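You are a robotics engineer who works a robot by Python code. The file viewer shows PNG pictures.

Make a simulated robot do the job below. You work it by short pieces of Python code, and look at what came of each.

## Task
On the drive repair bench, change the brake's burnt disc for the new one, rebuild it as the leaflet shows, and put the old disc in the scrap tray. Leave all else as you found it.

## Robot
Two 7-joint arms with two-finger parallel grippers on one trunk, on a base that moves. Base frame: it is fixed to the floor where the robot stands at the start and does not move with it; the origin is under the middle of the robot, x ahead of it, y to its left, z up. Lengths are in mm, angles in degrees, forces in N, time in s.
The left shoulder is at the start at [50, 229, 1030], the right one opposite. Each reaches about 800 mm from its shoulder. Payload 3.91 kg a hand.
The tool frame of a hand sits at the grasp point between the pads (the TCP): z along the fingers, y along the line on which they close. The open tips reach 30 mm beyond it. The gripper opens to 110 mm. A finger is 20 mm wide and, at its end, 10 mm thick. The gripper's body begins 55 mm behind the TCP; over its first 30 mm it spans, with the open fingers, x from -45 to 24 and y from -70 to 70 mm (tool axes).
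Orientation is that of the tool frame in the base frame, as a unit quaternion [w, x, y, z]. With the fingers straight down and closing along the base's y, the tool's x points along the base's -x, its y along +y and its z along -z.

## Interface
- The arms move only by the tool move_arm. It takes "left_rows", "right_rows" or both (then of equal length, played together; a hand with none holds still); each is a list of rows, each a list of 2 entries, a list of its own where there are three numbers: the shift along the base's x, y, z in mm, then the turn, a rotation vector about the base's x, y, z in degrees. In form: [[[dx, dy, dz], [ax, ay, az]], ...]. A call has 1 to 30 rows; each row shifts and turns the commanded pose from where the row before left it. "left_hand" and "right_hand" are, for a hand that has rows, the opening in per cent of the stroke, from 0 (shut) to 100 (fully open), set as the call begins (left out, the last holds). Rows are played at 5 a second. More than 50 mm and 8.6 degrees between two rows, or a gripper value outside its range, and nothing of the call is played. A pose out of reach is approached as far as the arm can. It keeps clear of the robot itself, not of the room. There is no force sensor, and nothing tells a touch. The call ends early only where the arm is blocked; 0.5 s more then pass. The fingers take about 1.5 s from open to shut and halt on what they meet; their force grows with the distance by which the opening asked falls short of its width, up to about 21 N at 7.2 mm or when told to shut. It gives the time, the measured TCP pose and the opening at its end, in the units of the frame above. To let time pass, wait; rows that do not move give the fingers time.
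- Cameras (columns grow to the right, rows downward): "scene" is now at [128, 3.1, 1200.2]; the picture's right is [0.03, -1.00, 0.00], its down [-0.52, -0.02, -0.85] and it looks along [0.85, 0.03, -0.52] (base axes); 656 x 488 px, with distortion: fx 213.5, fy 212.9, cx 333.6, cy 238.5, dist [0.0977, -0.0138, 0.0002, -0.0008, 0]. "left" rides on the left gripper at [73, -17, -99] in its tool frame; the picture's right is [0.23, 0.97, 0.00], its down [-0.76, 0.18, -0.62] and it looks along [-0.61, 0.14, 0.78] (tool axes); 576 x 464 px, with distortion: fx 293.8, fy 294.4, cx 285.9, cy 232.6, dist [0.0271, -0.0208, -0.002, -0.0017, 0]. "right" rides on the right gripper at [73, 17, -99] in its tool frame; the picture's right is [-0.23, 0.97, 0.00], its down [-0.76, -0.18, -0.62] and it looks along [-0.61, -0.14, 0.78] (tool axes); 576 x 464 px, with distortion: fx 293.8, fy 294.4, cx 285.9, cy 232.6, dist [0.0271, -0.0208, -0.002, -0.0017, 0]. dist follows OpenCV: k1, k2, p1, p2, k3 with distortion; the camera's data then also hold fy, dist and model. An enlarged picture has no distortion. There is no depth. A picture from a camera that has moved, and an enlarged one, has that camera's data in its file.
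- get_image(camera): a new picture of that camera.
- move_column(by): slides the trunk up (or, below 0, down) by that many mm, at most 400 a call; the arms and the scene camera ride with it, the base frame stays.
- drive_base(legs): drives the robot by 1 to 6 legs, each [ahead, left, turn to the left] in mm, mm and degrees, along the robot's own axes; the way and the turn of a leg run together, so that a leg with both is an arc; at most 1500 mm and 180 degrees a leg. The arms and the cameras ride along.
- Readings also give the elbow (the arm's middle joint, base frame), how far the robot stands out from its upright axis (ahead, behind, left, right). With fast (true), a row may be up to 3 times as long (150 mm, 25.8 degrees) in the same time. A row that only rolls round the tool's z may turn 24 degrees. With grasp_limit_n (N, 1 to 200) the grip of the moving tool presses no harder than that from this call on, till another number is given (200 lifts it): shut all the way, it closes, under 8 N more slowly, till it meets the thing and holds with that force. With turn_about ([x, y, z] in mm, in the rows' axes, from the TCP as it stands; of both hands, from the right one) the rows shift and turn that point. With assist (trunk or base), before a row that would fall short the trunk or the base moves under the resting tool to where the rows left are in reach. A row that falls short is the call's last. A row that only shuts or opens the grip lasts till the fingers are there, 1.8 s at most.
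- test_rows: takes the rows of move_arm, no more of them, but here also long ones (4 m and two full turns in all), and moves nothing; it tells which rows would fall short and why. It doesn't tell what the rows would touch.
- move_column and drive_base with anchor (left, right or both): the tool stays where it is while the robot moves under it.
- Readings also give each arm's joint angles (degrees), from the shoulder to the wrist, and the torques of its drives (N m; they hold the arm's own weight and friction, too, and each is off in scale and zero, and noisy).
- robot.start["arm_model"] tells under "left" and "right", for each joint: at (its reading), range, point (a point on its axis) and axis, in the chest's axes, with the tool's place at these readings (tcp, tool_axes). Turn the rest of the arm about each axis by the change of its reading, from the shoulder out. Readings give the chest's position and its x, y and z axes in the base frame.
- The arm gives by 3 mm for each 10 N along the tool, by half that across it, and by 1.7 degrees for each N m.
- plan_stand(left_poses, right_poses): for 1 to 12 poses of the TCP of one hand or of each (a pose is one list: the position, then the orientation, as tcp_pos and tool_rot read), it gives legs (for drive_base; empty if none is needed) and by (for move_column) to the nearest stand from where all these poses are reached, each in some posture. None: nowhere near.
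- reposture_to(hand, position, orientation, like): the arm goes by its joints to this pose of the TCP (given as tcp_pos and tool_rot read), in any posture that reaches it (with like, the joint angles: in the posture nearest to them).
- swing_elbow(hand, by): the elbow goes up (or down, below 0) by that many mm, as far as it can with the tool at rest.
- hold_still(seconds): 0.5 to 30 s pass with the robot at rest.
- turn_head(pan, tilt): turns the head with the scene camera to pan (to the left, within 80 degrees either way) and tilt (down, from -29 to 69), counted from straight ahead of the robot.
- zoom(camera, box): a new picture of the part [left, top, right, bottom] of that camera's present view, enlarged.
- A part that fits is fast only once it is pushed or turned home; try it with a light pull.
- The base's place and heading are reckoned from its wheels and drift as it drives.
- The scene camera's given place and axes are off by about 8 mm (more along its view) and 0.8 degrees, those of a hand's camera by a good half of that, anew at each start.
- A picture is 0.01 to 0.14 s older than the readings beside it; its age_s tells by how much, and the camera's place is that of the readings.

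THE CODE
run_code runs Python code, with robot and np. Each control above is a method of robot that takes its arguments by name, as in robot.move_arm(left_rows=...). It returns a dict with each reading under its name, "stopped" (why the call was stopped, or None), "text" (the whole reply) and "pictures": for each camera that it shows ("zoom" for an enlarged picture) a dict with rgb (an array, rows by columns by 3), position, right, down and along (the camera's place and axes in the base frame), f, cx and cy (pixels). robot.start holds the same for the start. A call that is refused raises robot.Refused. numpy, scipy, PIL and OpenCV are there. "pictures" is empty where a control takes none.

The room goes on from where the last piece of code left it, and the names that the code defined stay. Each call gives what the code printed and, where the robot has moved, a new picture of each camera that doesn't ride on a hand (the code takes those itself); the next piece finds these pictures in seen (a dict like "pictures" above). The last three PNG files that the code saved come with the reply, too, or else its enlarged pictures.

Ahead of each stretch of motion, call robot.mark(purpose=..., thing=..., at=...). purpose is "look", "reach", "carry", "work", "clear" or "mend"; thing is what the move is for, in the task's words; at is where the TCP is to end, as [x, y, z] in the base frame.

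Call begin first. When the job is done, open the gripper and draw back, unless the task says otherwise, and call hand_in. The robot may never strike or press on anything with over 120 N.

Request:
begin()

```text
The code runs in /workdir/runs/start0.
time: 0.0
left_tcp_pos: [388.5, 147.4, 1021.5]
left_tool_rot: [0.001, 0.0, 1.0, 0.0]
left_finger_gap: 110.0
left_joint angles: [99.1, 37.5, -66.3, 107.5, -73.0, 115.2, -104.7]
left_joint torques: [14.15, 0.54, 4.48, -1.29, 0.16, -0.05, 0.11]
left_elbow: [302.4, 399.0, 1077.8]
right_tcp_pos: [389.1, -147.4, 1040.9]
right_tool_rot: [-0.001, 0.0, 1.0, 0.0]
right_finger_gap: 110.0
right_joint angles: [105.8, 37.8, -71.1, 105.0, -69.0, 113.5, -106.3]
right_joint torques: [10.41, -0.01, 4.91, -1.93, 0.19, 0.03, -0.04]
right_elbow: [295.3, -404.2, 1107.0]
trunk travel left (down, up): [-250.0, 253.0]
robot x, y, heading: [-1.6, 0.7, 0.3]
stands out: [434.0, 295.0, 471.0, 471.0]
chest position: [-1.0, 0.4, 1029.0]
chest axes: [[1.0, 0.0, 0.0], [0.0, 1.0, 0.0], [0.0, 0.0, 1.0]]
head pan, tilt: [1.8, 31.5]
at 0 s; pictures: scene
```

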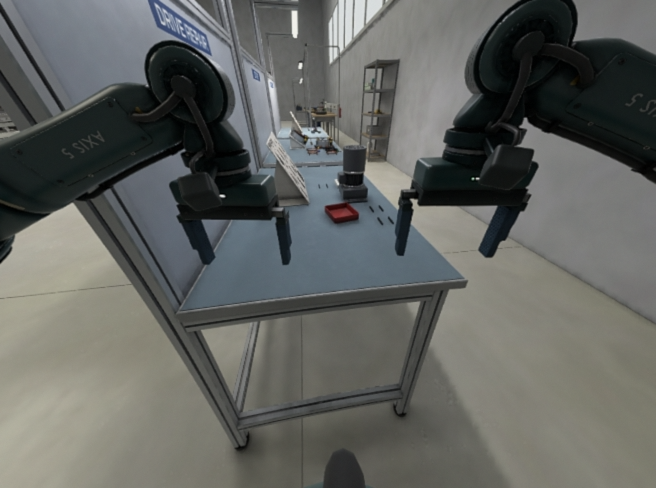

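```python
import json
print(robot.start.keys())
print(robot.start['text'])
print(robot.start['arm_model'])
for k,v in robot.start['pictures']['scene'].items():
    if k!='rgb': print(k,v)
from PIL import Image
r=robot.zoom(camera='scene',box=[250,120,420,250])
Image.fromarray(r['pictures']['zoom']['rgb']).save('a.png')
print(r['pictures']['zoom']['rgb'].shape)
print({k:v for k,v in r['pictures']['zoom'].items() if k!='rgb'})
r=robot.get_image(camera='left');Image.fromarray(r['pictures']['left']['rgb']).save('b.png')
r=robot.get_image(camera='right');Image.fromarray(r['pictures']['right']['rgb']).save('c.png')
```

```text
dict_keys(['stopped', 'text', 'time', 'left_tcp_pos', 'left_tool_rot', 'left_finger_gap', 'left_joint angles', 'left_joint torques', 'left_elbow', 'right_tcp_pos', 'right_tool_rot', 'right_finger_gap', 'right_joint angles', 'right_joint torques', 'right_elbow', 'trunk travel left (down, up)', 'robot x, y, heading', 'stands out', 'chest position', 'chest axes', 'head pan, tilt', 'pictures', 'arm_model'])
time: 0.0
left_tcp_pos: [388.5, 147.4, 1021.5]
left_tool_rot: [0.001, 0.0, 1.0, 0.0]
left_finger_gap: 110.0
left_joint angles: [99.1, 37.5, -66.3, 107.5, -73.0, 115.2, -104.7]
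left_joint torques: [14.15, 0.54, 4.48, -1.29, 0.16, -0.05, 0.11]
left_elbow: [302.4, 399.0, 1077.8]
right_tcp_pos: [389.1, -147.4, 1040.9]
right_tool_rot: [-0.001, 0.0, 1.0, 0.0]
right_finger_gap: 110.0
right_joint angles: [105.8, 37.8, -71.1, 105.0, -69.0, 113.5, -106.3]
right_joint torques: [10.41, -0.01, 4.91, -1.93, 0.19, 0.03, -0.04]
right_elbow: [295.3, -404.2, 1107.0]
trunk travel left (down, up): [-250.0, 253.0]
robot x, y, heading: [-1.6, 0.7, 0.3]
stands out: [434.0, 295.0, 471.0, 471.0]
chest position: [-1.0, 0.4, 1029.0]
chest axes: [[1.0, 0.0, 0.0], [0.0, 1.0, 0.0], [0.0, 0.0, 1.0]]
head pan, tilt: [1.8, 31.5]
{'left': {'at': [99.06, 37.54, -66.26, 107.5, -73.0, 115.16, -104.66], 'range': [[-66.0, 170.0], [-23.0, 147.0], [-147.0, 147.0], [2.0, 144.0], [-164.0, 164.0], [-115.0, 115.0], [-172.0, 172.0]], 'point': [[50.0, 164.6, 0.0], [50.0, 229.0, 0.0], [122.8, 285.7, 11.6], [302.5, 403.4, 48.4], [342.4, 326.6, 94.6], [389.2, 148.0, 181.4], [389.2, 148.0, 126.4]], 'axis': [[0.0, -1.0, 0.0], [-0.1575, 0.0, 0.9875], [-0.783, -0.6093, -0.1249], [0.3865, -0.3193, -0.8653], [-0.2294, 0.8754, -0.4255], [0.9673, 0.2537, 0.0006], [-0.0006, 0.0002, 1.0]], 'slides': [False, False, False, False, False, False, False], 'tcp': [389.3, 148.0, -8.6], 'tool_axes': [[-1.0, -0.0006, -0.0006], [-0.0006, 1.0, -0.0002], [0.0006, -0.0002, -1.0]]}, 'right': {'at': [105.79, 37.78, -71.07, 104.95, -68.97, 113.48, -106.28], 'range': [[-66.0, 170.0], [-23.0, 147.0], [-147.0, 147.0], [2.0, 144.0], [-164.0, 164.0], [-115.0, 115.0], [-172.0, 172.0]], 'point': [[50.0, -164.6, 0.0], [50.0, -229.0, 0.0], [120.7, -286.0, 20.0], [295.2, -404.0, 76.1], [337.0, -327.4, 120.9], [389.4, -147.8, 202.2], [389.4, -147.8, 147.2]], 'axis': [[0.0, -1.0, 0.0], [0.2722, 0.0, -0.9622], [0.7606, -0.6126, 0.2151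], [-0.4487, -0.2564, 0.8561], [0.2572, 0.8804, 0.3985], [-0.9599, 0.2804, 0.0001], [-0.0001, 0.0001, -1.0]], 'slides': [False, False, False, False, False, False, False], 'tcp': [389.4, -147.8, 12.2], 'tool_axes': [[-1.0, 0.0001, 0.0001], [0.0001, 1.0, 0.0001], [-0.0001, 0.0001, -1.0]]}}
position [ 128.     3.1 1200.2]
right [ 0.031  -0.9995  0.    ]
down [-0.5215 -0.0162 -0.8531]
along [ 0.8527  0.0265 -0.5218]
f 213.5
cx 333.6
cy 238.5
fy 212.9
dist [ 0.0977 -0.0138  0.0002 -0.0008  0.    ]
model radial
age_s 0.048
(489, 656, 3)
{'position': array([ 128. ,    3.1, 1200.2]), 'right': array([ 0.031 , -0.9995,  0.    ]), 'down': array([-0.5215, -0.0162, -0.8531]), 'along': array([ 0.8527,  0.0265, -0.5218]), 'f': 820.4, 'cx': 322.5, 'cy': 444.4, 'age_s': 0.048}
at 0 s; pictures: a.png, b.png, c.png
```

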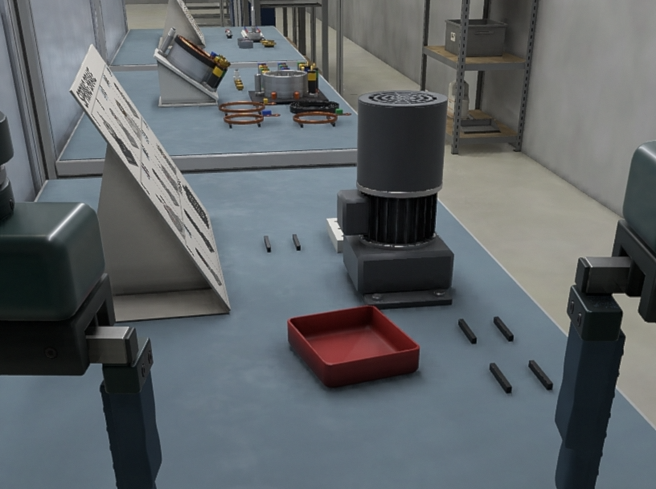

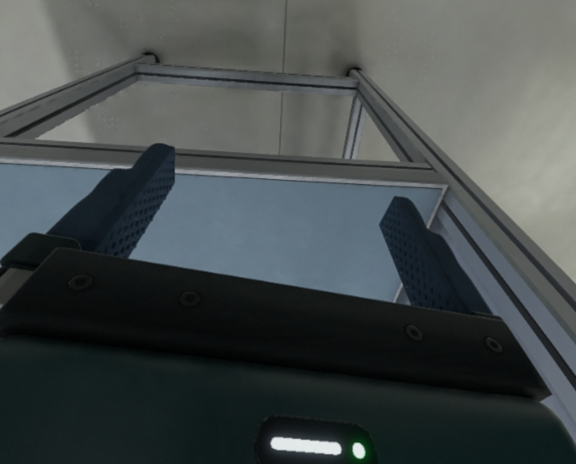

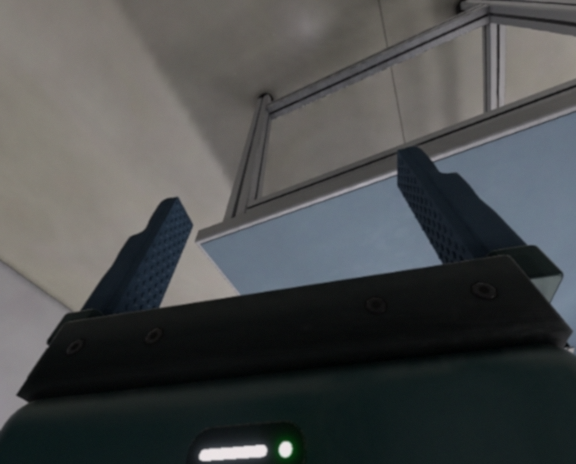

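```python
import cv2
from scipy.spatial.transform import Rotation as Rot
def ray(p,u,v):
    f=p['f'];fy=p.get('fy',f)
    if 'dist' in p and p['dist'] is not None:
        K=np.array([[f,0,p['cx']],[0,fy,p['cy']],[0,0,1.]])
        xy=cv2.undistortPointsIter(np.array([[[u,v]]],float),K,np.array(p['dist'],float),None,None,(3,100,1e-9))[0,0]
    else: xy=[(u-p['cx'])/f,(v-p['cy'])/fy]
    d=xy[0]*np.array(p['right'])+xy[1]*np.array(p['down'])+np.array(p['along'])
    return np.array(p['position'],float),d/np.linalg.norm(d)
def onz(p,u,v,z):
    o,d=ray(p,u,v);return o+d*(z-o[2])/d[2]
def proj(p,P):
    P=np.atleast_2d(np.array(P,float))-np.array(p['position'])
    c=np.stack([P@np.array(p['right']),P@np.array(p['down']),P@np.array(p['along'])],1)
    f=p['f'];fy=p.get('fy',f)
    K=np.array([[f,0,p['cx']],[0,fy,p['cy']],[0,0,1.]])
    d=np.array(p['dist'],float) if 'dist' in p and p['dist'] is not None else np.zeros(5)
    return cv2.projectPoints(c,np.zeros(3),np.zeros(3),K,d)[0][:,0]
def tri(rays):
    A=np.zeros((3,3));b=np.zeros(3)
    for o,d in rays:
        M=np.eye(3)-np.outer(d,d);A+=M;b+=M@o
    P=np.linalg.solve(A,b)
    return P,[np.linalg.norm(np.cross(P-o,d)) for o,d in rays]
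def save(p,name,s=1):
    im=Image.fromarray(p['rgb'])
    if s!=1: im=im.resize((int(im.width*s),int(im.height*s)),Image.LANCZOS)
    im.save(name)
def Z(cam,box,name=None,s=1):
    p=robot.zoom(camera=cam,box=list(box))['pictures']['zoom']
    if name: save(p,name,s)
    return p
def G(cam,name=None,s=1):
    p=robot.get_image(camera=cam)['pictures'][cam]
    if name: save(p,name,s)
    return p
np.set_printoptions(precision=1,suppress=True)
s0=robot.start['pictures']['scene']
save(s0,'a.png',2)
print(onz(s0,400,415,0),onz(s0,241,447,0))
for z in (700,750,800,850):
    print(z,onz(s0,467,281,z),onz(s0,178,312,z),onz(s0,365,177,z),onz(s0,353,199,z))
Z('scene',[255,125,335,215],'b.png',1.5);Z('scene',[320,135,400,235],'c.png',1.5)
```

```text
[ 587.1 -279.3    0. ] [470.5 384.9   0. ]
700 [ 690.1 -419.5  700. ] [540.3 447.7 700. ] [1940.9 -203.2  700. ] [1435.6  -80.7  700. ]
750 [ 633.9 -377.3  750. ] [499.1 403.2 750. ] [1759.7 -182.6  750. ] [1304.9  -72.3  750. ]
800 [ 577.7 -335.   800. ] [457.9 358.8 800. ] [1578.5 -162.   800. ] [1174.2  -64.   800. ]
850 [ 521.5 -292.8  850. ] [416.7 314.3 850. ] [1397.3 -141.4  850. ] [1043.5  -55.6  850. ]
at 0 s; pictures: a.png, b.png, c.png
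```

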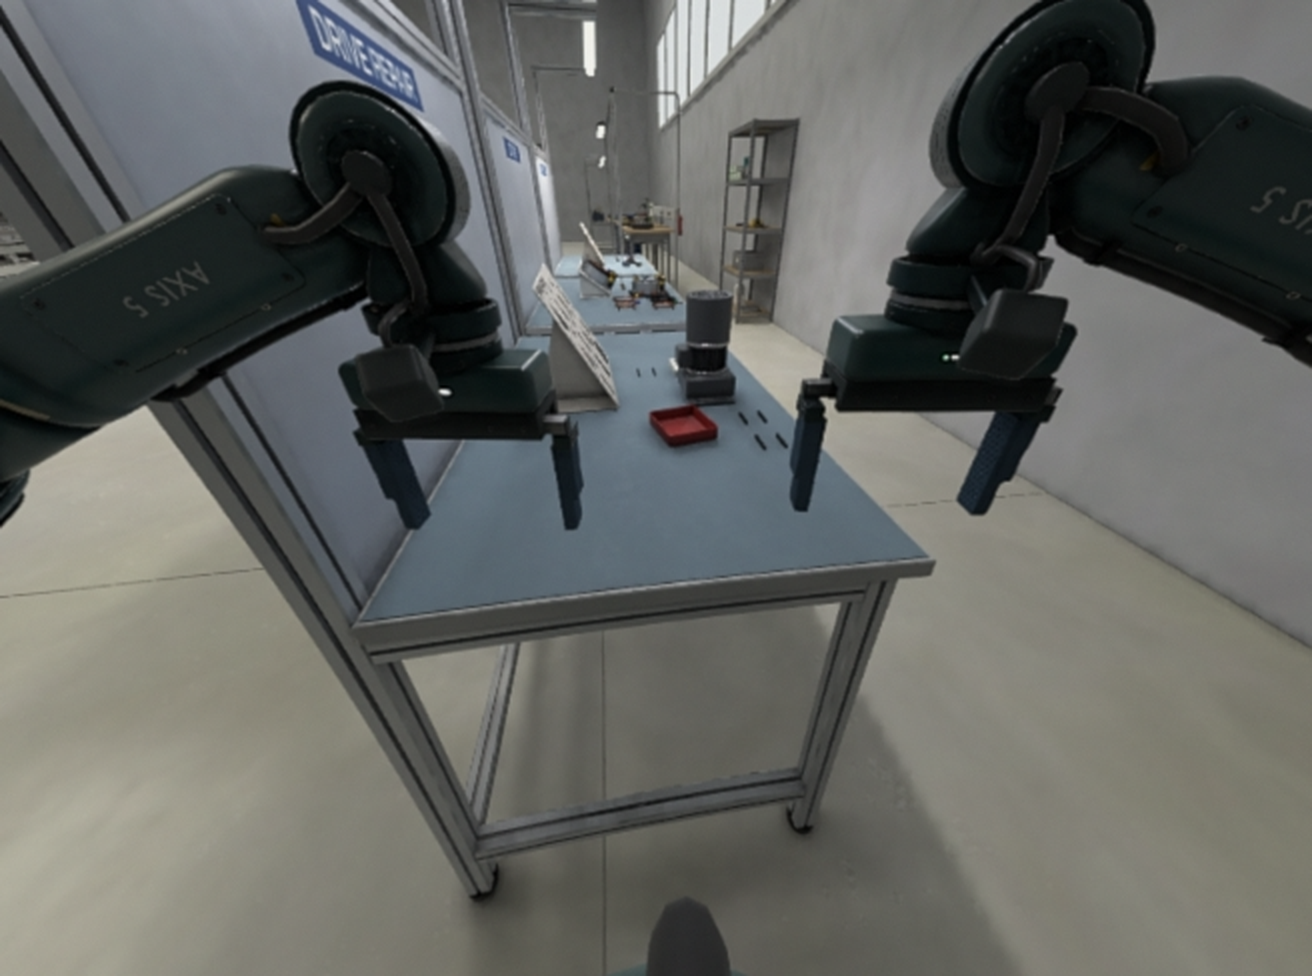

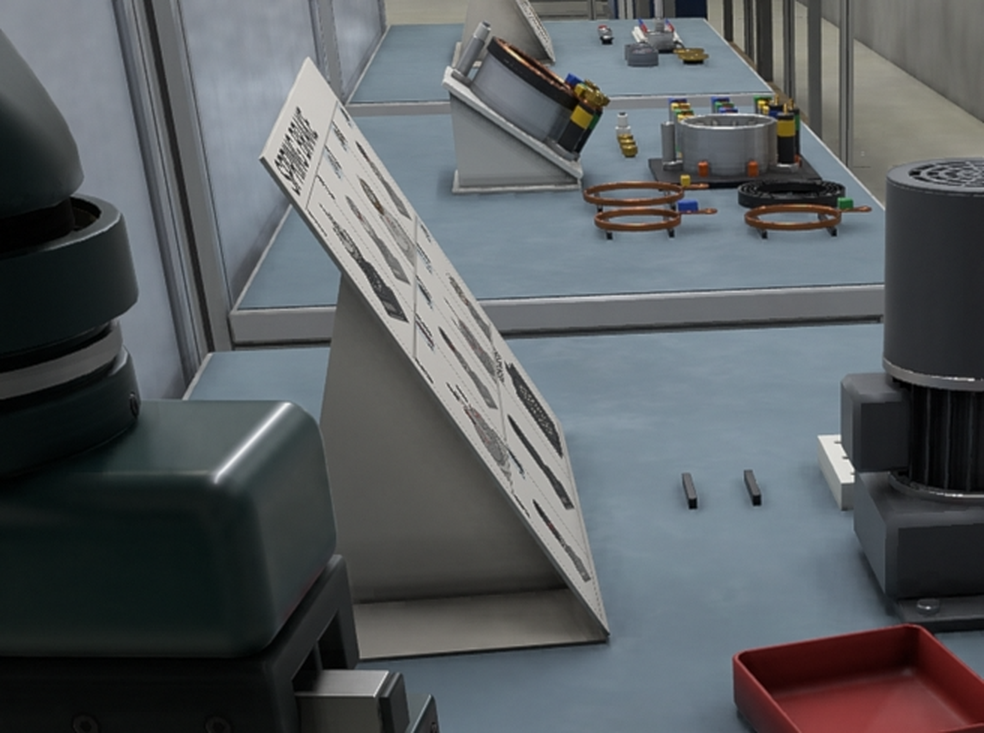

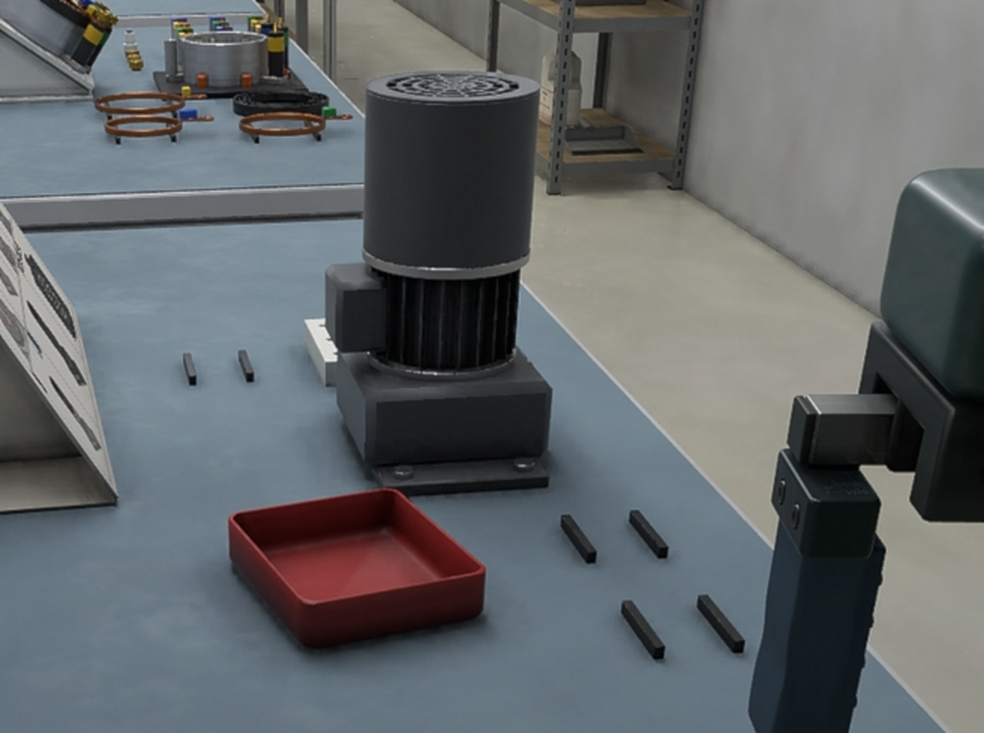

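```python
for uv in [(655,325),(522,245),(388,162),(343,450)]: print(uv,onz(s0,*uv,0))
print(onz(s0,343,450,300))
robot.mark(purpose='look',thing='aisle in front of the drive repair bench',at=[388.5,147.4,1021.5])
r=robot.turn_head(pan=-55,tilt=40)
print(r['text'])
```

```text
(655, 325) [ 1154.  -1894.4     0. ]
(522, 245) [ 2025.4 -1769.2     0. ]
(388, 162) [ 5815.8 -1185.3     0. ]
(343, 450) [468.3 -24.5   0. ]
[383.2 -17.6 300. ]
time: 1.7
left_tcp_pos: [388.5, 147.4, 1021.5]
left_tool_rot: [0.001, 0.0, 1.0, 0.0]
left_finger_gap: 110.0
left_joint angles: [99.1, 37.5, -66.3, 107.5, -73.0, 115.2, -104.7]
left_joint torques: [13.83, 0.48, 4.35, -1.18, 0.19, -0.01, 0.07]
left_elbow: [302.4, 399.0, 1077.8]
right_tcp_pos: [389.1, -147.4, 1040.9]
right_tool_rot: [-0.001, 0.0, 1.0, 0.0]
right_finger_gap: 110.0
right_joint angles: [105.8, 37.8, -71.1, 105.0, -69.0, 113.5, -106.3]
right_joint torques: [10.49, -0.21, 4.82, -2.11, 0.21, 0.02, -0.04]
right_elbow: [295.3, -404.2, 1107.0]
trunk travel left (down, up): [-250.0, 253.0]
robot x, y, heading: [-1.6, 0.7, 0.3]
stands out: [434.0, 295.0, 471.0, 471.0]
chest position: [-1.0, 0.4, 1029.0]
chest axes: [[1.0, 0.0, 0.0], [0.0, 1.0, 0.0], [0.0, 0.0, 1.0]]
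head pan, tilt: [-55.0, 39.9]
at 2 s; pictures: scene
```

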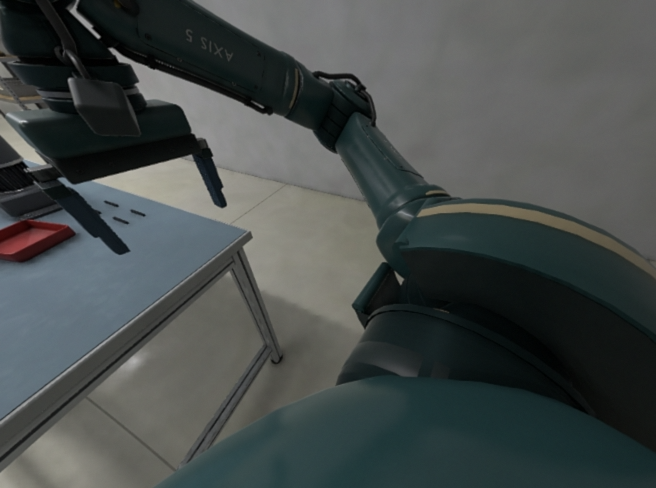

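```python
def leg_to(r,X,Y,H):
    x,y,h=r['robot x, y, heading']
    th=np.radians(H-h);D=np.array([X-x,Y-y])
    a=-np.radians(h)-th/2
    k=1 if abs(th)<1e-6 else (th/2)/np.sin(th/2)
    v=k*np.array([[np.cos(a),-np.sin(a)],[np.sin(a),np.cos(a)]])@D
    return [float(v[0]),float(v[1]),float(H-h)]
robot.mark(purpose='reach',thing='brake on the drive repair bench',at=[1150,-450,1021])
r=robot.turn_head(pan=0,tilt=32)
l=leg_to(r,220,-850,28);print(l)
r=robot.drive_base(legs=[l])
print(r['text'])
```

```text
[6.981012802614964, -887.681257772897, 27.7]
time: 11.3
left_tcp_pos: [490.4, -523.0, 1021.5]
left_tool_rot: [0.001, -0.252, 0.968, 0.0]
left_finger_gap: 110.0
left_joint angles: [99.1, 37.5, -66.3, 107.5, -73.0, 115.2, -104.7]
left_joint torques: [14.26, 0.76, 4.43, -0.84, 0.15, -0.07, 0.08]
left_elbow: [292.2, -341.9, 1078.7]
right_tcp_pos: [635.0, -782.4, 1041.7]
right_tool_rot: [-0.001, -0.252, 0.968, 0.001]
right_finger_gap: 110.0
right_joint angles: [105.8, 37.8, -71.1, 104.9, -69.0, 113.5, -106.3]
right_joint torques: [10.5, -0.19, 5.04, -2.06, 0.19, -0.01, -0.03]
right_elbow: [677.8, -1053.0, 1102.5]
trunk travel left (down, up): [-250.0, 253.0]
robot x, y, heading: [226.8, -839.5, 29.2]
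stands out: [434.0, 295.0, 471.0, 471.0]
chest position: [223.0, -843.6, 1030.3]
chest axes: [[0.8731, 0.4876, 0.0004], [-0.4876, 0.8731, 0.0], [-0.0003, -0.0002, 1.0]]
head pan, tilt: [0.1, 31.9]
at 11 s; pictures: scene
```

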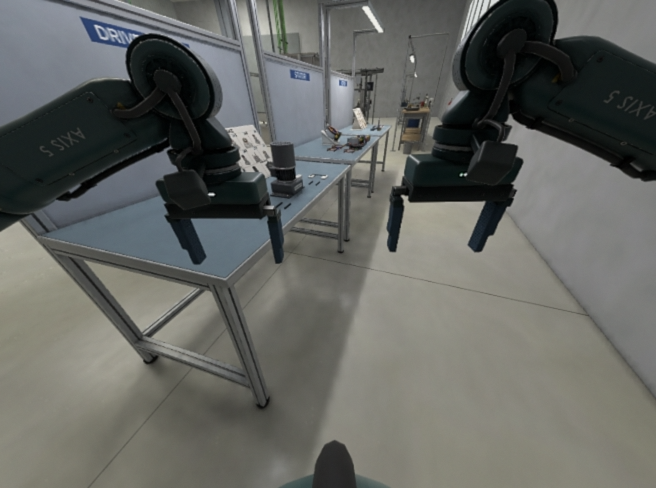

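```python
s1=seen['scene']
print(tri([ray(s0,467,281),ray(s1,226,279)]))
print(tri([ray(s0,178,312),ray(s1,38,237)]))
print(tri([ray(s0,354.5,147.5),ray(s1,282,145)]))
print(onz(s1,263,405,0))
z1=Z('scene',[215,115,345,215],'a.png',1.5)
```

```text
(array([ 570.3, -328.5,  808.3]), [np.float64(1.3077967983760028), np.float64(1.3077967983761245)])
(array([443.5, 346.1, 809.4]), [np.float64(5.242466214079251), np.float64(5.242466214079229)])
(array([1149.5,  -57. , 1041. ]), [np.float64(3.922245306376083), np.float64(3.922245306376181)])
[ 591.3 -265.8    0. ]
at 11 s; pictures: a.png
```

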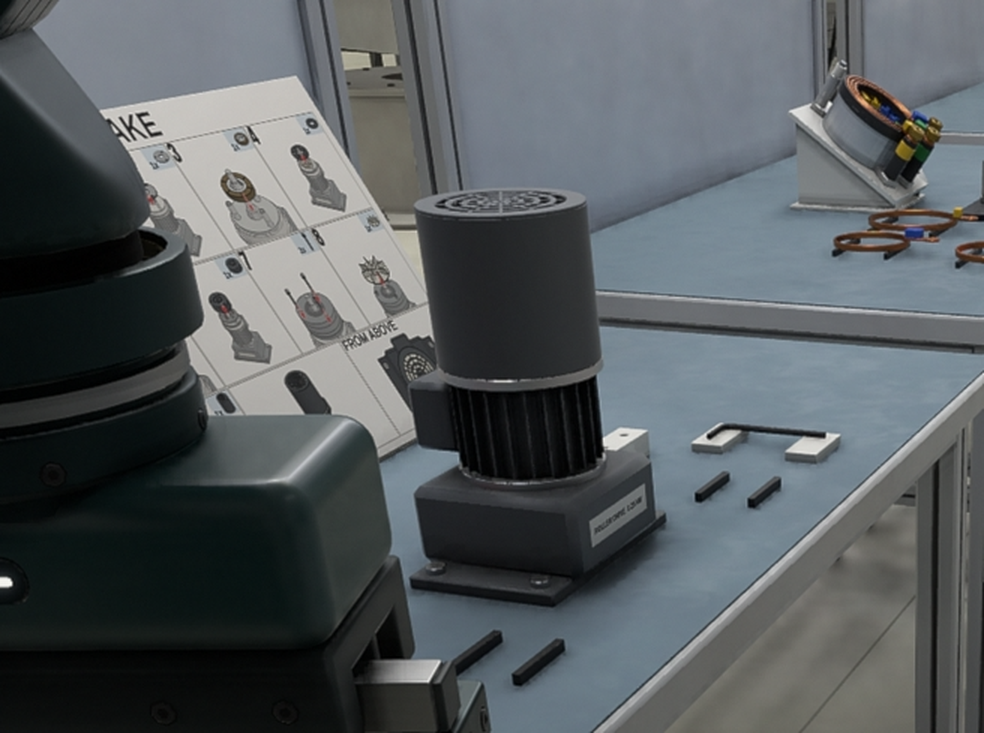

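```python
H=100.4;n=np.array([np.cos(np.radians(H)),np.sin(np.radians(H))])
W=np.array([1150,-57])-730*n
l=leg_to(r,W[0],W[1],H);print(W,l)
r=robot.drive_base(legs=[l])
print(r['text'])
```

```text
[1281.8 -775. ] [541.7332827864203, -989.5680799667232, 71.2]
time: 20.3
left_tcp_pos: [1044.7, -417.3, 1021.2]
left_tool_rot: [0.0, 0.775, -0.632, 0.0]
left_finger_gap: 110.0
left_joint angles: [99.1, 37.5, -66.3, 107.5, -73.0, 115.2, -104.7]
left_joint torques: [13.84, 0.49, 4.28, -0.61, 0.15, -0.1, 0.03]
left_elbow: [815.8, -554.8, 1076.2]
right_tcp_pos: [1335.3, -358.8, 1042.5]
right_tool_rot: [0.0, 0.775, -0.632, 0.0]
right_finger_gap: 110.0
right_joint angles: [105.8, 37.8, -71.1, 105.0, -69.0, 113.5, -106.3]
right_joint torques: [10.58, -0.18, 4.98, -2.07, 0.19, 0.03, -0.03]
right_elbow: [1605.9, -399.2, 1107.6]
trunk travel left (down, up): [-250.0, 253.0]
robot x, y, heading: [1264.7, -770.4, 101.4]
stands out: [434.0, 295.0, 471.0, 471.0]
chest position: [1268.1, -770.2, 1030.4]
chest axes: [[-0.1989, 0.98, 0.0], [-0.98, -0.1989, -0.0002], [-0.0002, 0.0, 1.0]]
head pan, tilt: [0.1, 31.9]
cut short: leg 1
at 20 s; pictures: scene
```

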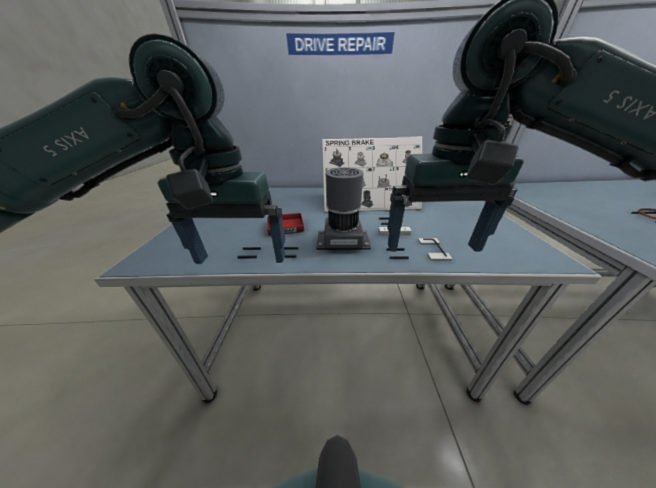

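```python
print(r['stopped'],[k for k in r.keys()], r.get('cut short'))
s2=seen['scene']
z2=Z('scene',[315,130,429,215],'a.png',2)
z3=Z('scene',[230,190,380,280],'b.png',1.5)
z4=Z('scene',[350,190,470,280],'c.png',1.5)
```

```text
None ['stopped', 'text', 'time', 'left_tcp_pos', 'left_tool_rot', 'left_finger_gap', 'left_joint angles', 'left_joint torques', 'left_elbow', 'right_tcp_pos', 'right_tool_rot', 'right_finger_gap', 'right_joint angles', 'right_joint torques', 'right_elbow', 'trunk travel left (down, up)', 'robot x, y, heading', 'stands out', 'chest position', 'chest axes', 'head pan, tilt', 'cut short', 'pictures'] leg 1
at 20 s; pictures: a.png, b.png, c.png
```

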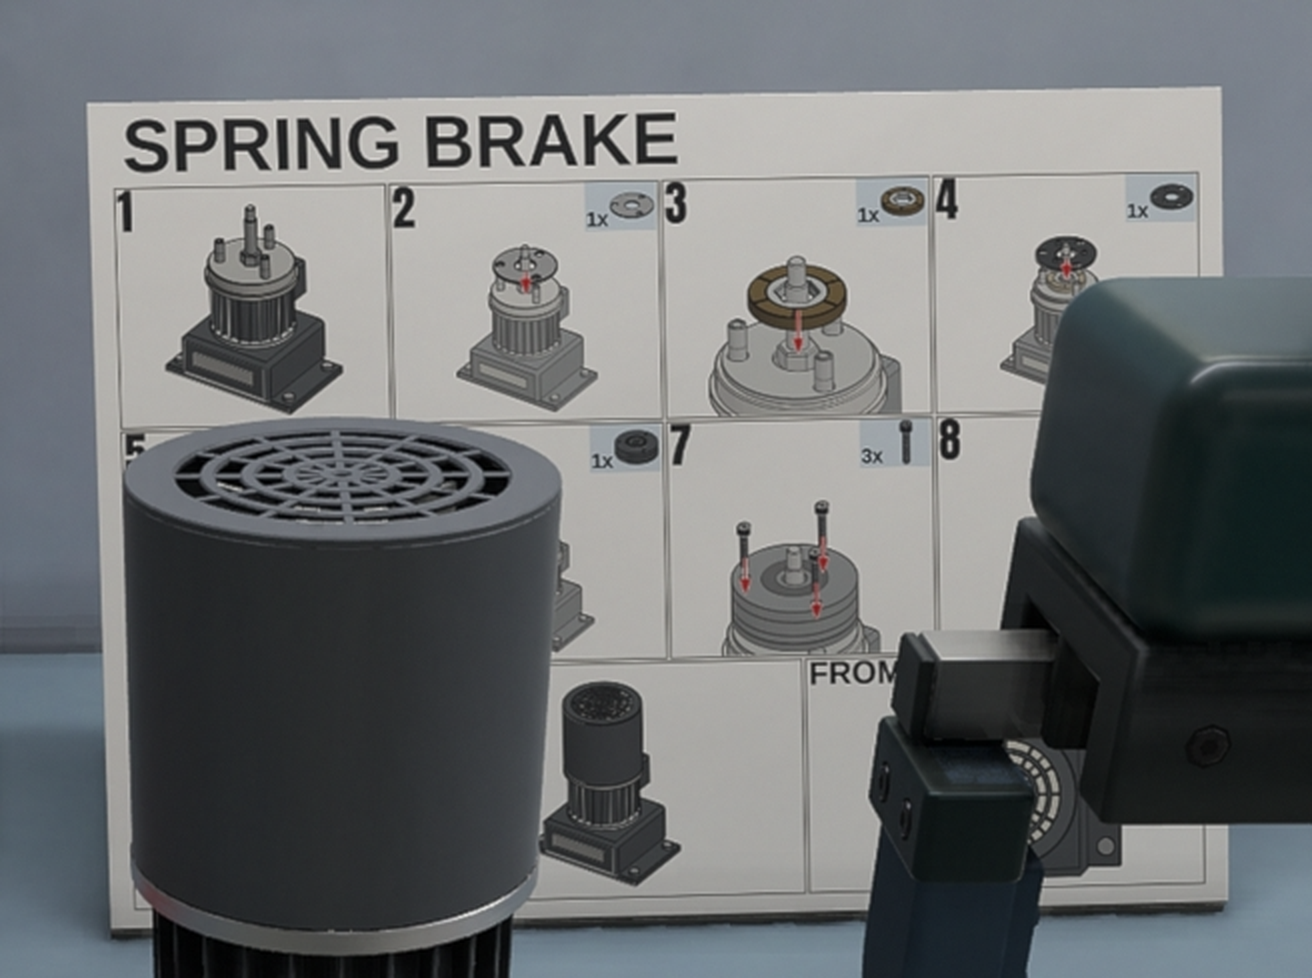

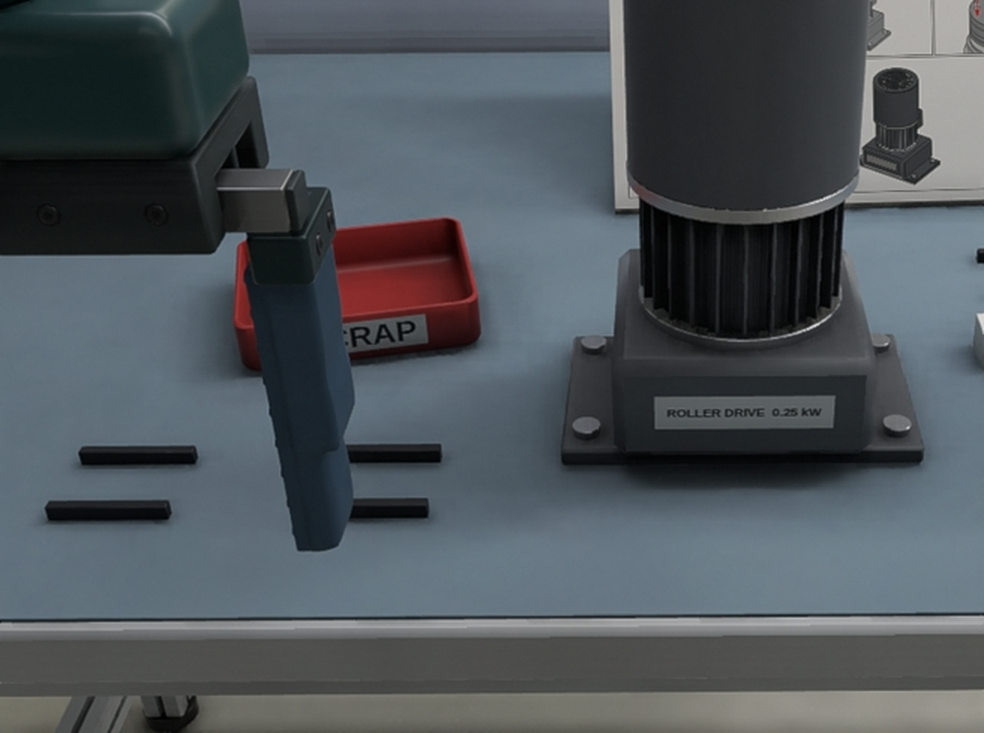

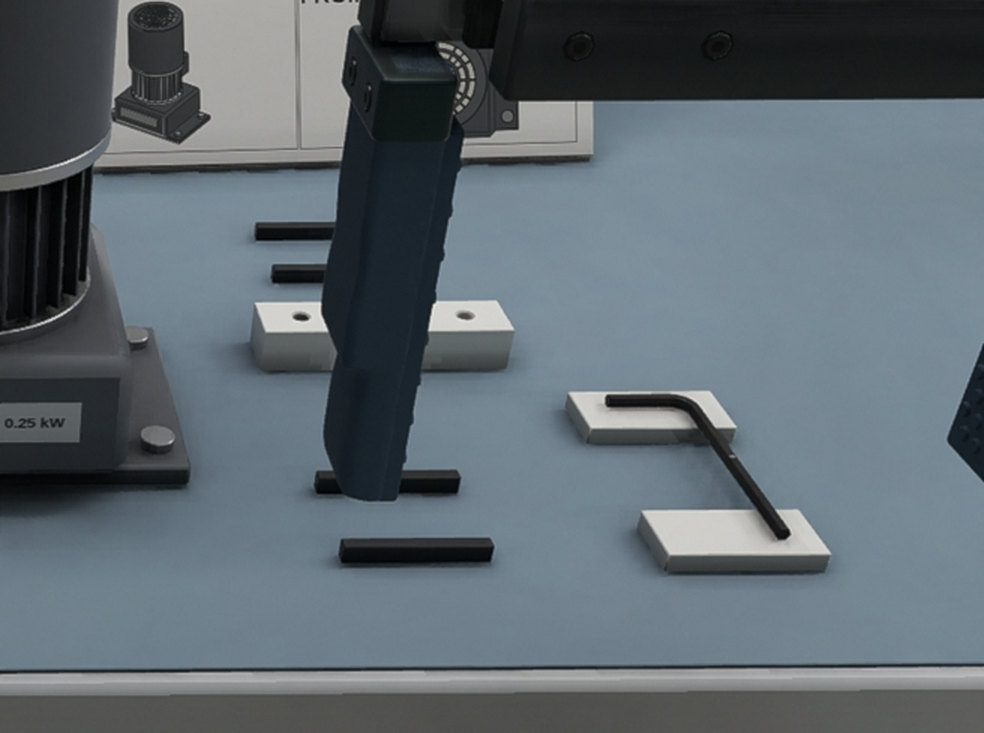

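```python
robot.mark(purpose='reach',thing='brake on the drive repair bench',at=[1045,-417,1200])
r=robot.move_column(by=180)
print(r['text'])
s3=G('scene','a.png',2)
```

```text
time: 23.3
left_tcp_pos: [1045.6, -416.9, 1201.4]
left_tool_rot: [0.0, 0.775, -0.632, 0.0]
left_finger_gap: 110.0
left_joint angles: [99.0, 37.6, -66.2, 107.5, -73.1, 115.1, -104.7]
left_joint torques: [14.57, 0.15, 4.43, -1.45, 0.22, 0.09, 0.08]
left_elbow: [813.0, -550.2, 1258.4]
right_tcp_pos: [1337.1, -358.3, 1222.0]
right_tool_rot: [0.0, 0.774, -0.633, 0.0]
right_finger_gap: 110.0
right_joint angles: [105.7, 37.8, -71.1, 105.0, -69.0, 113.4, -106.3]
right_joint torques: [11.04, -0.68, 5.19, -2.3, 0.27, 0.12, -0.09]
right_elbow: [1608.4, -396.7, 1284.9]
trunk travel left (down, up): [-430.0, 73.0]
robot x, y, heading: [1264.7, -770.3, 101.4]
stands out: [435.0, 295.0, 472.0, 471.0]
chest position: [1268.4, -769.6, 1209.7]
chest axes: [[-0.199, 0.98, -0.0002], [-0.98, -0.199, 0.0], [0.0, 0.0002, 1.0]]
head pan, tilt: [0.1, 31.9]
at 23 s; pictures: scene, a.png
```

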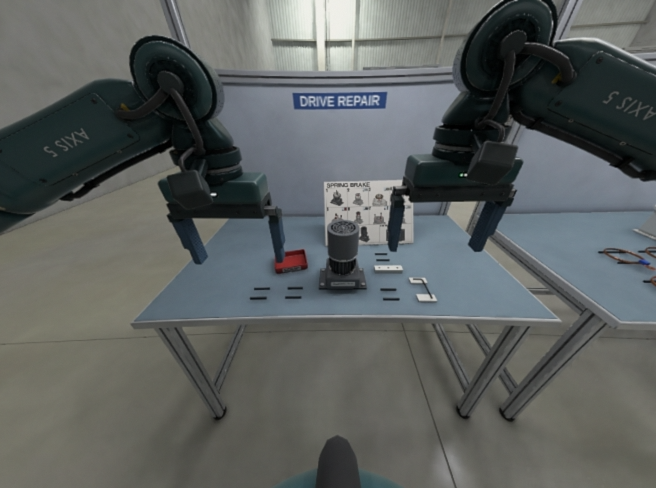

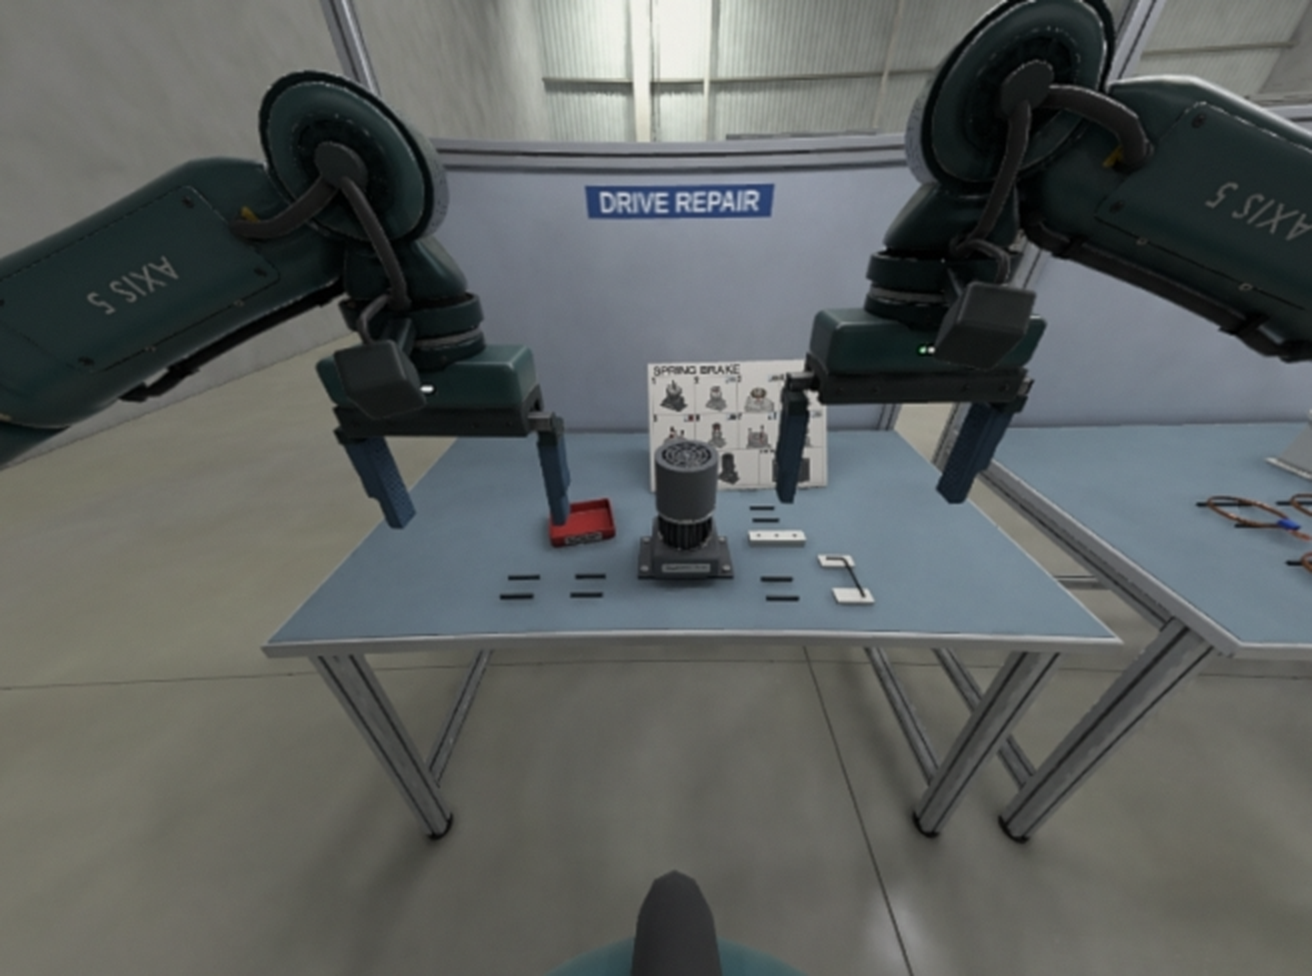

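```python
z5=Z('scene',[315,175,425,257],'a.png',2)
z6=Z('scene',[300,225,450,320],'b.png',2)
z7=Z('scene',[190,205,340,320],'c.png',1.5)
```

```text
at 23 s; pictures: a.png, b.png, c.png
```

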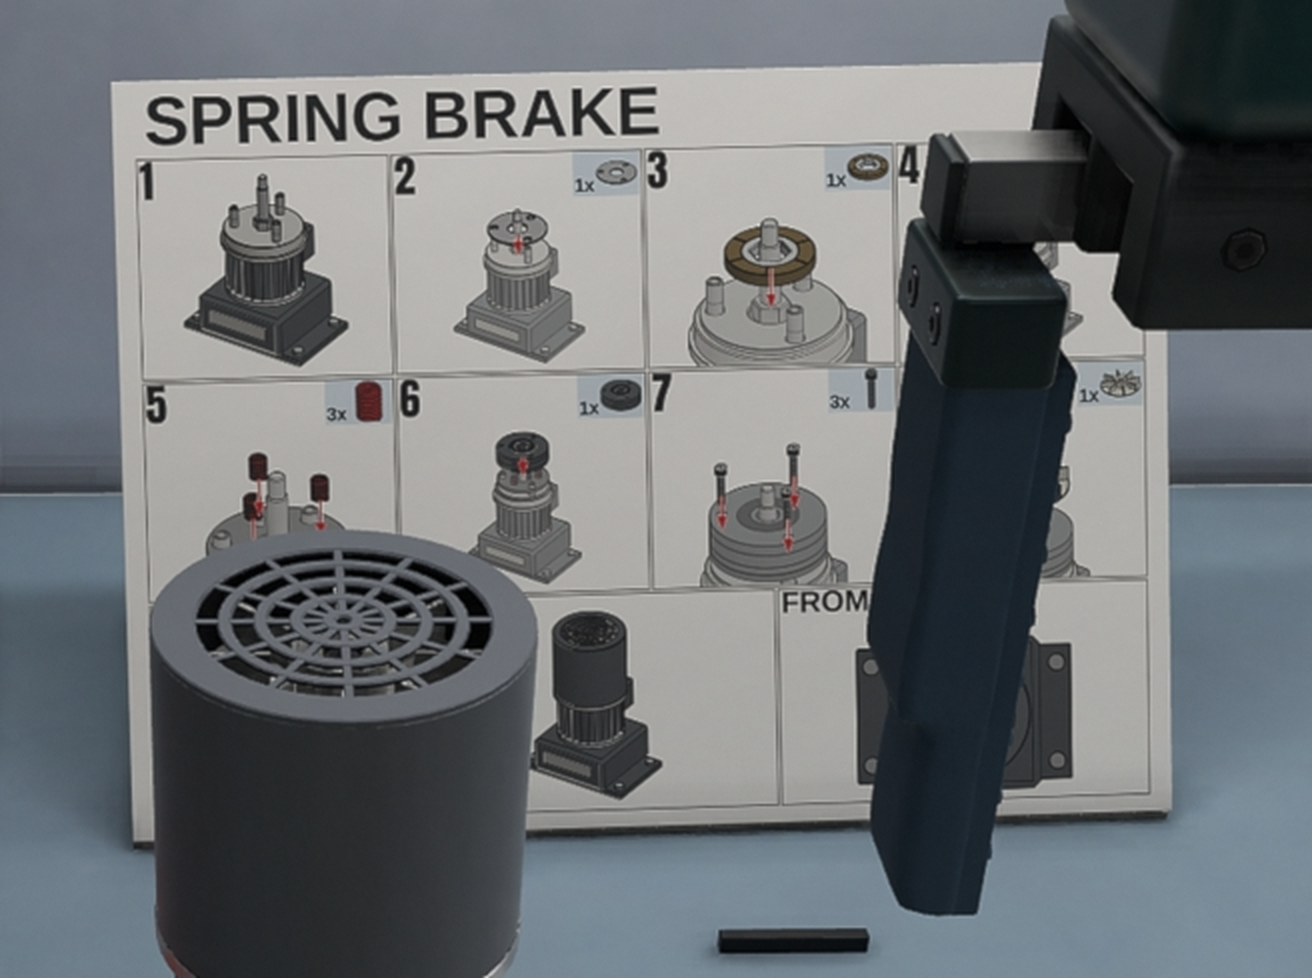

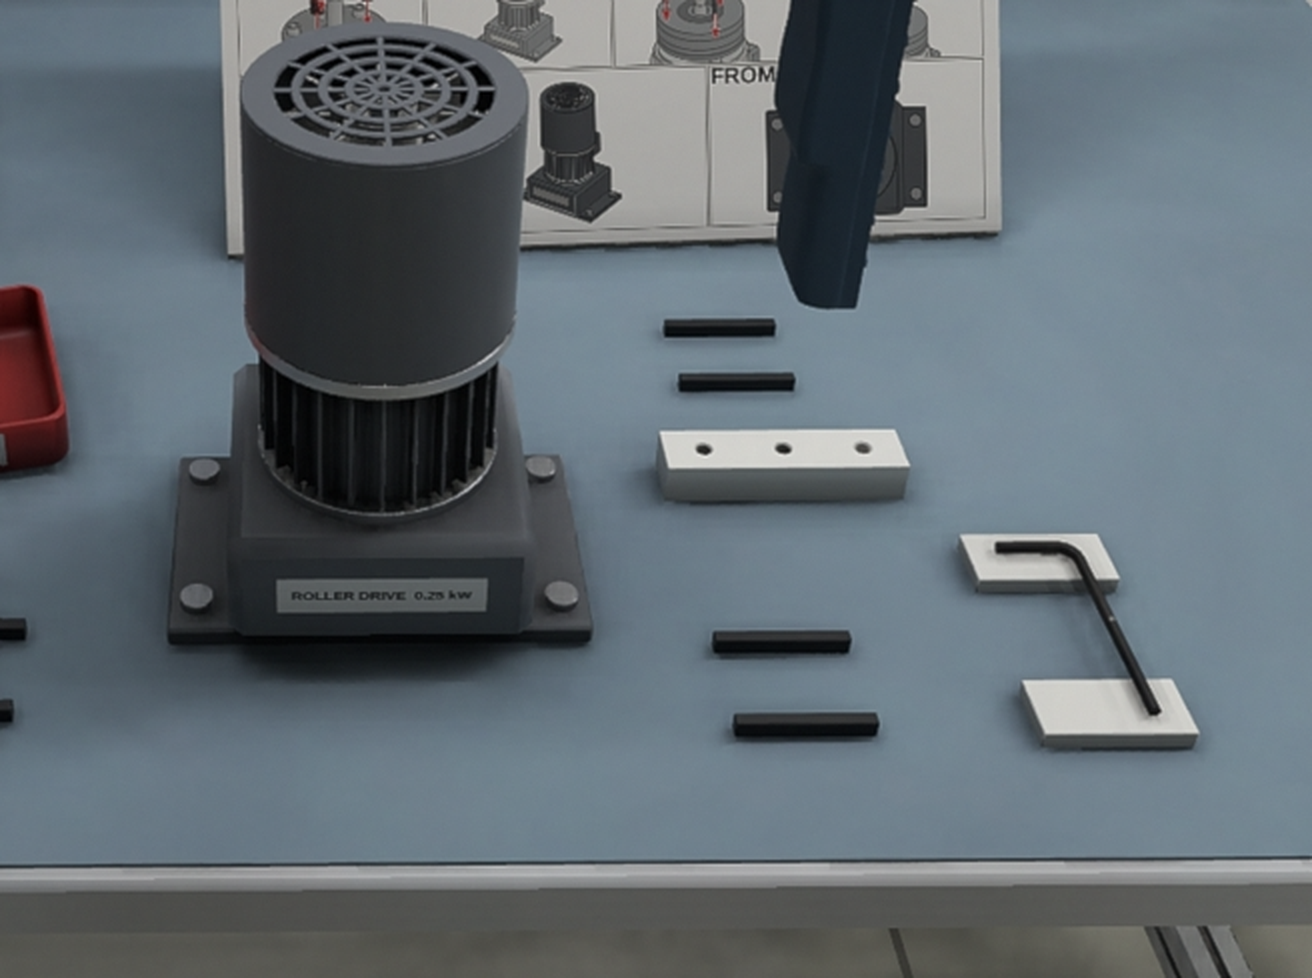

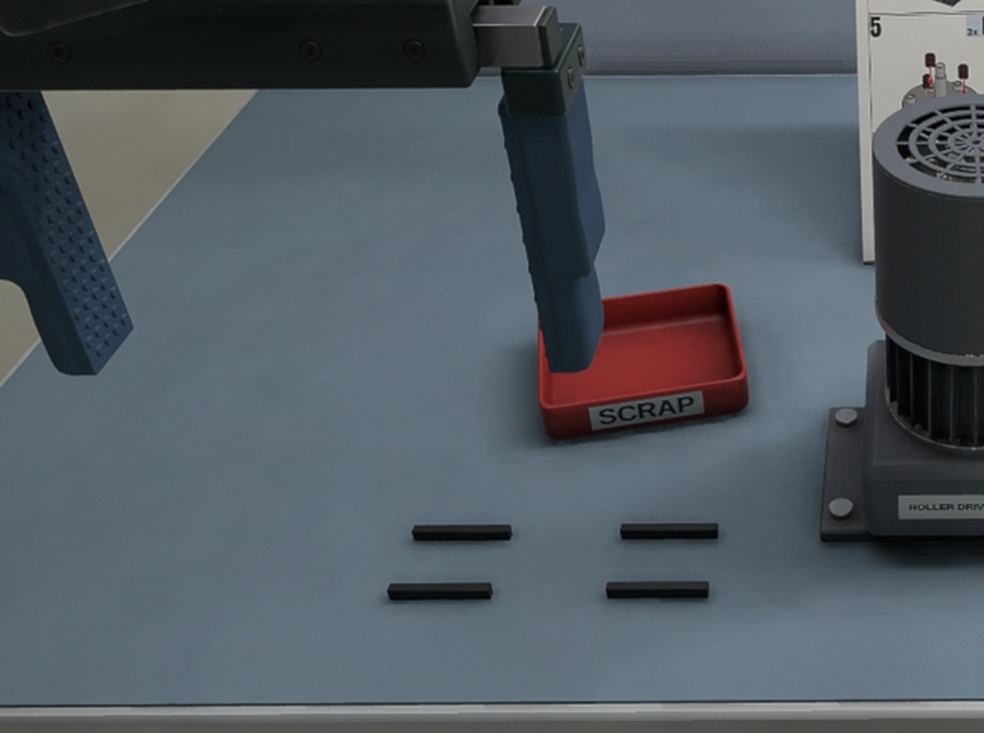

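```python
robot.mark(purpose='look',thing='new disc',at=[1045,-417,1200])
r=robot.turn_head(pan=-50,tilt=32)
s4=G('scene','a.png',2)
pl=G('left','b.png');pr=G('right','c.png')
```

```text
at 25 s; pictures: scene, a.png, b.png, c.png
```

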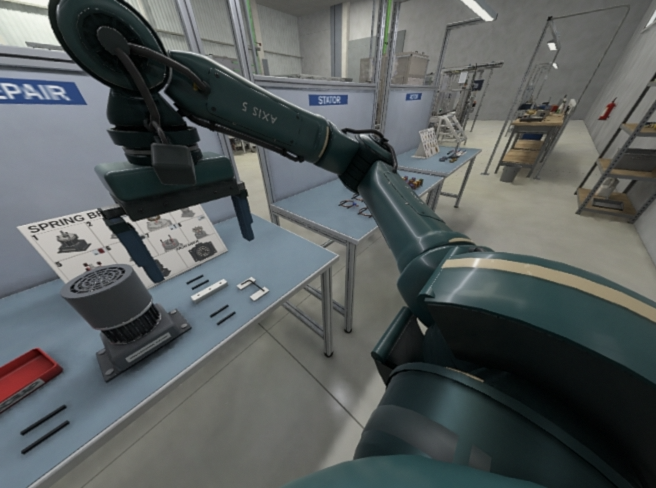

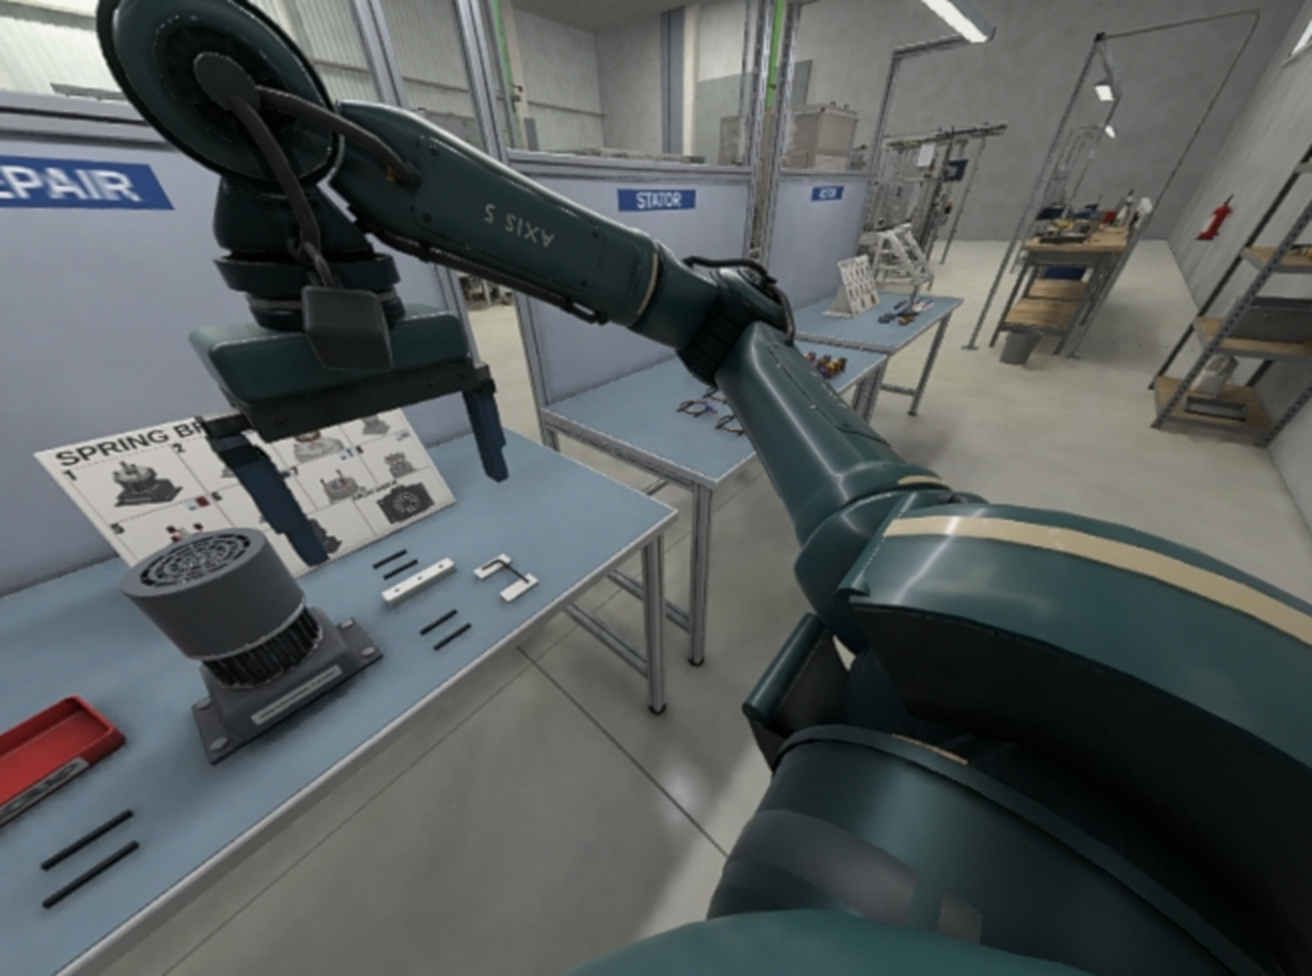

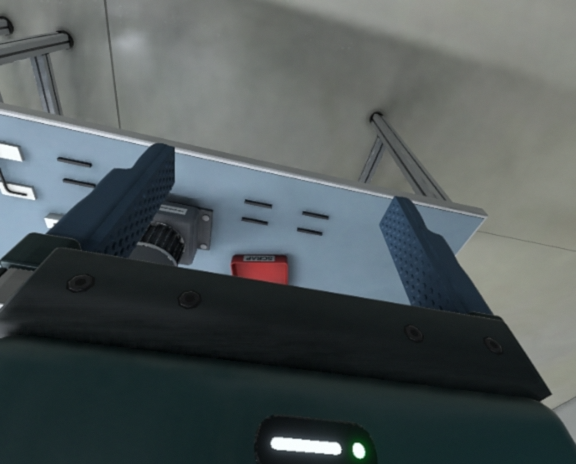

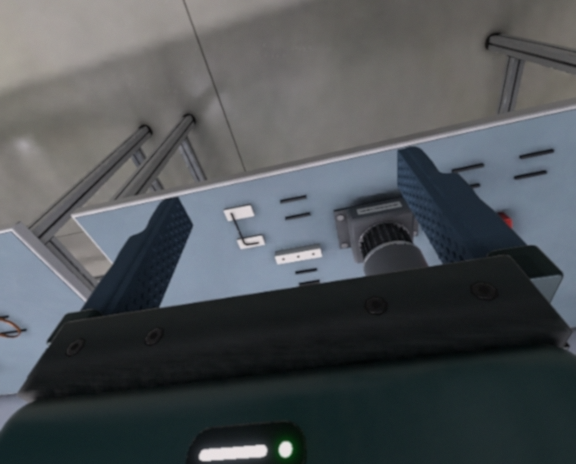

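```python
Z('scene',[400,115,500,190],'a.png',1.5)
Z('scene',[560,90,656,230],'b.png',1.5)
im=Image.new('RGB',(1400,700))
im.paste(Image.fromarray(s0['rgb'][120:260,200:340]).resize((700,700),Image.LANCZOS),(0,0))
im.paste(Image.fromarray(s1['rgb'][110:250,140:280]).resize((700,700),Image.LANCZOS),(700,0))
im.save('c.png')
for nm,uv in dict(lfl=(326,246),lfr=(414,244),back=(300,216),front=(340,317),fl=(134,321),fr=(558,319)).items(): print(nm,onz(s3,*uv,808))
```

```text
lfl [1037.7  179.1  808. ]
lfr [1447.6  281.2  808. ]
back [808.7 465.4 808. ]
front [1173.3 -202.2  808. ]
fl [ 571.  -321.5  808. ]
fr [1808.1  -58.9  808. ]
at 25 s; pictures: a.png, b.png, c.png
```

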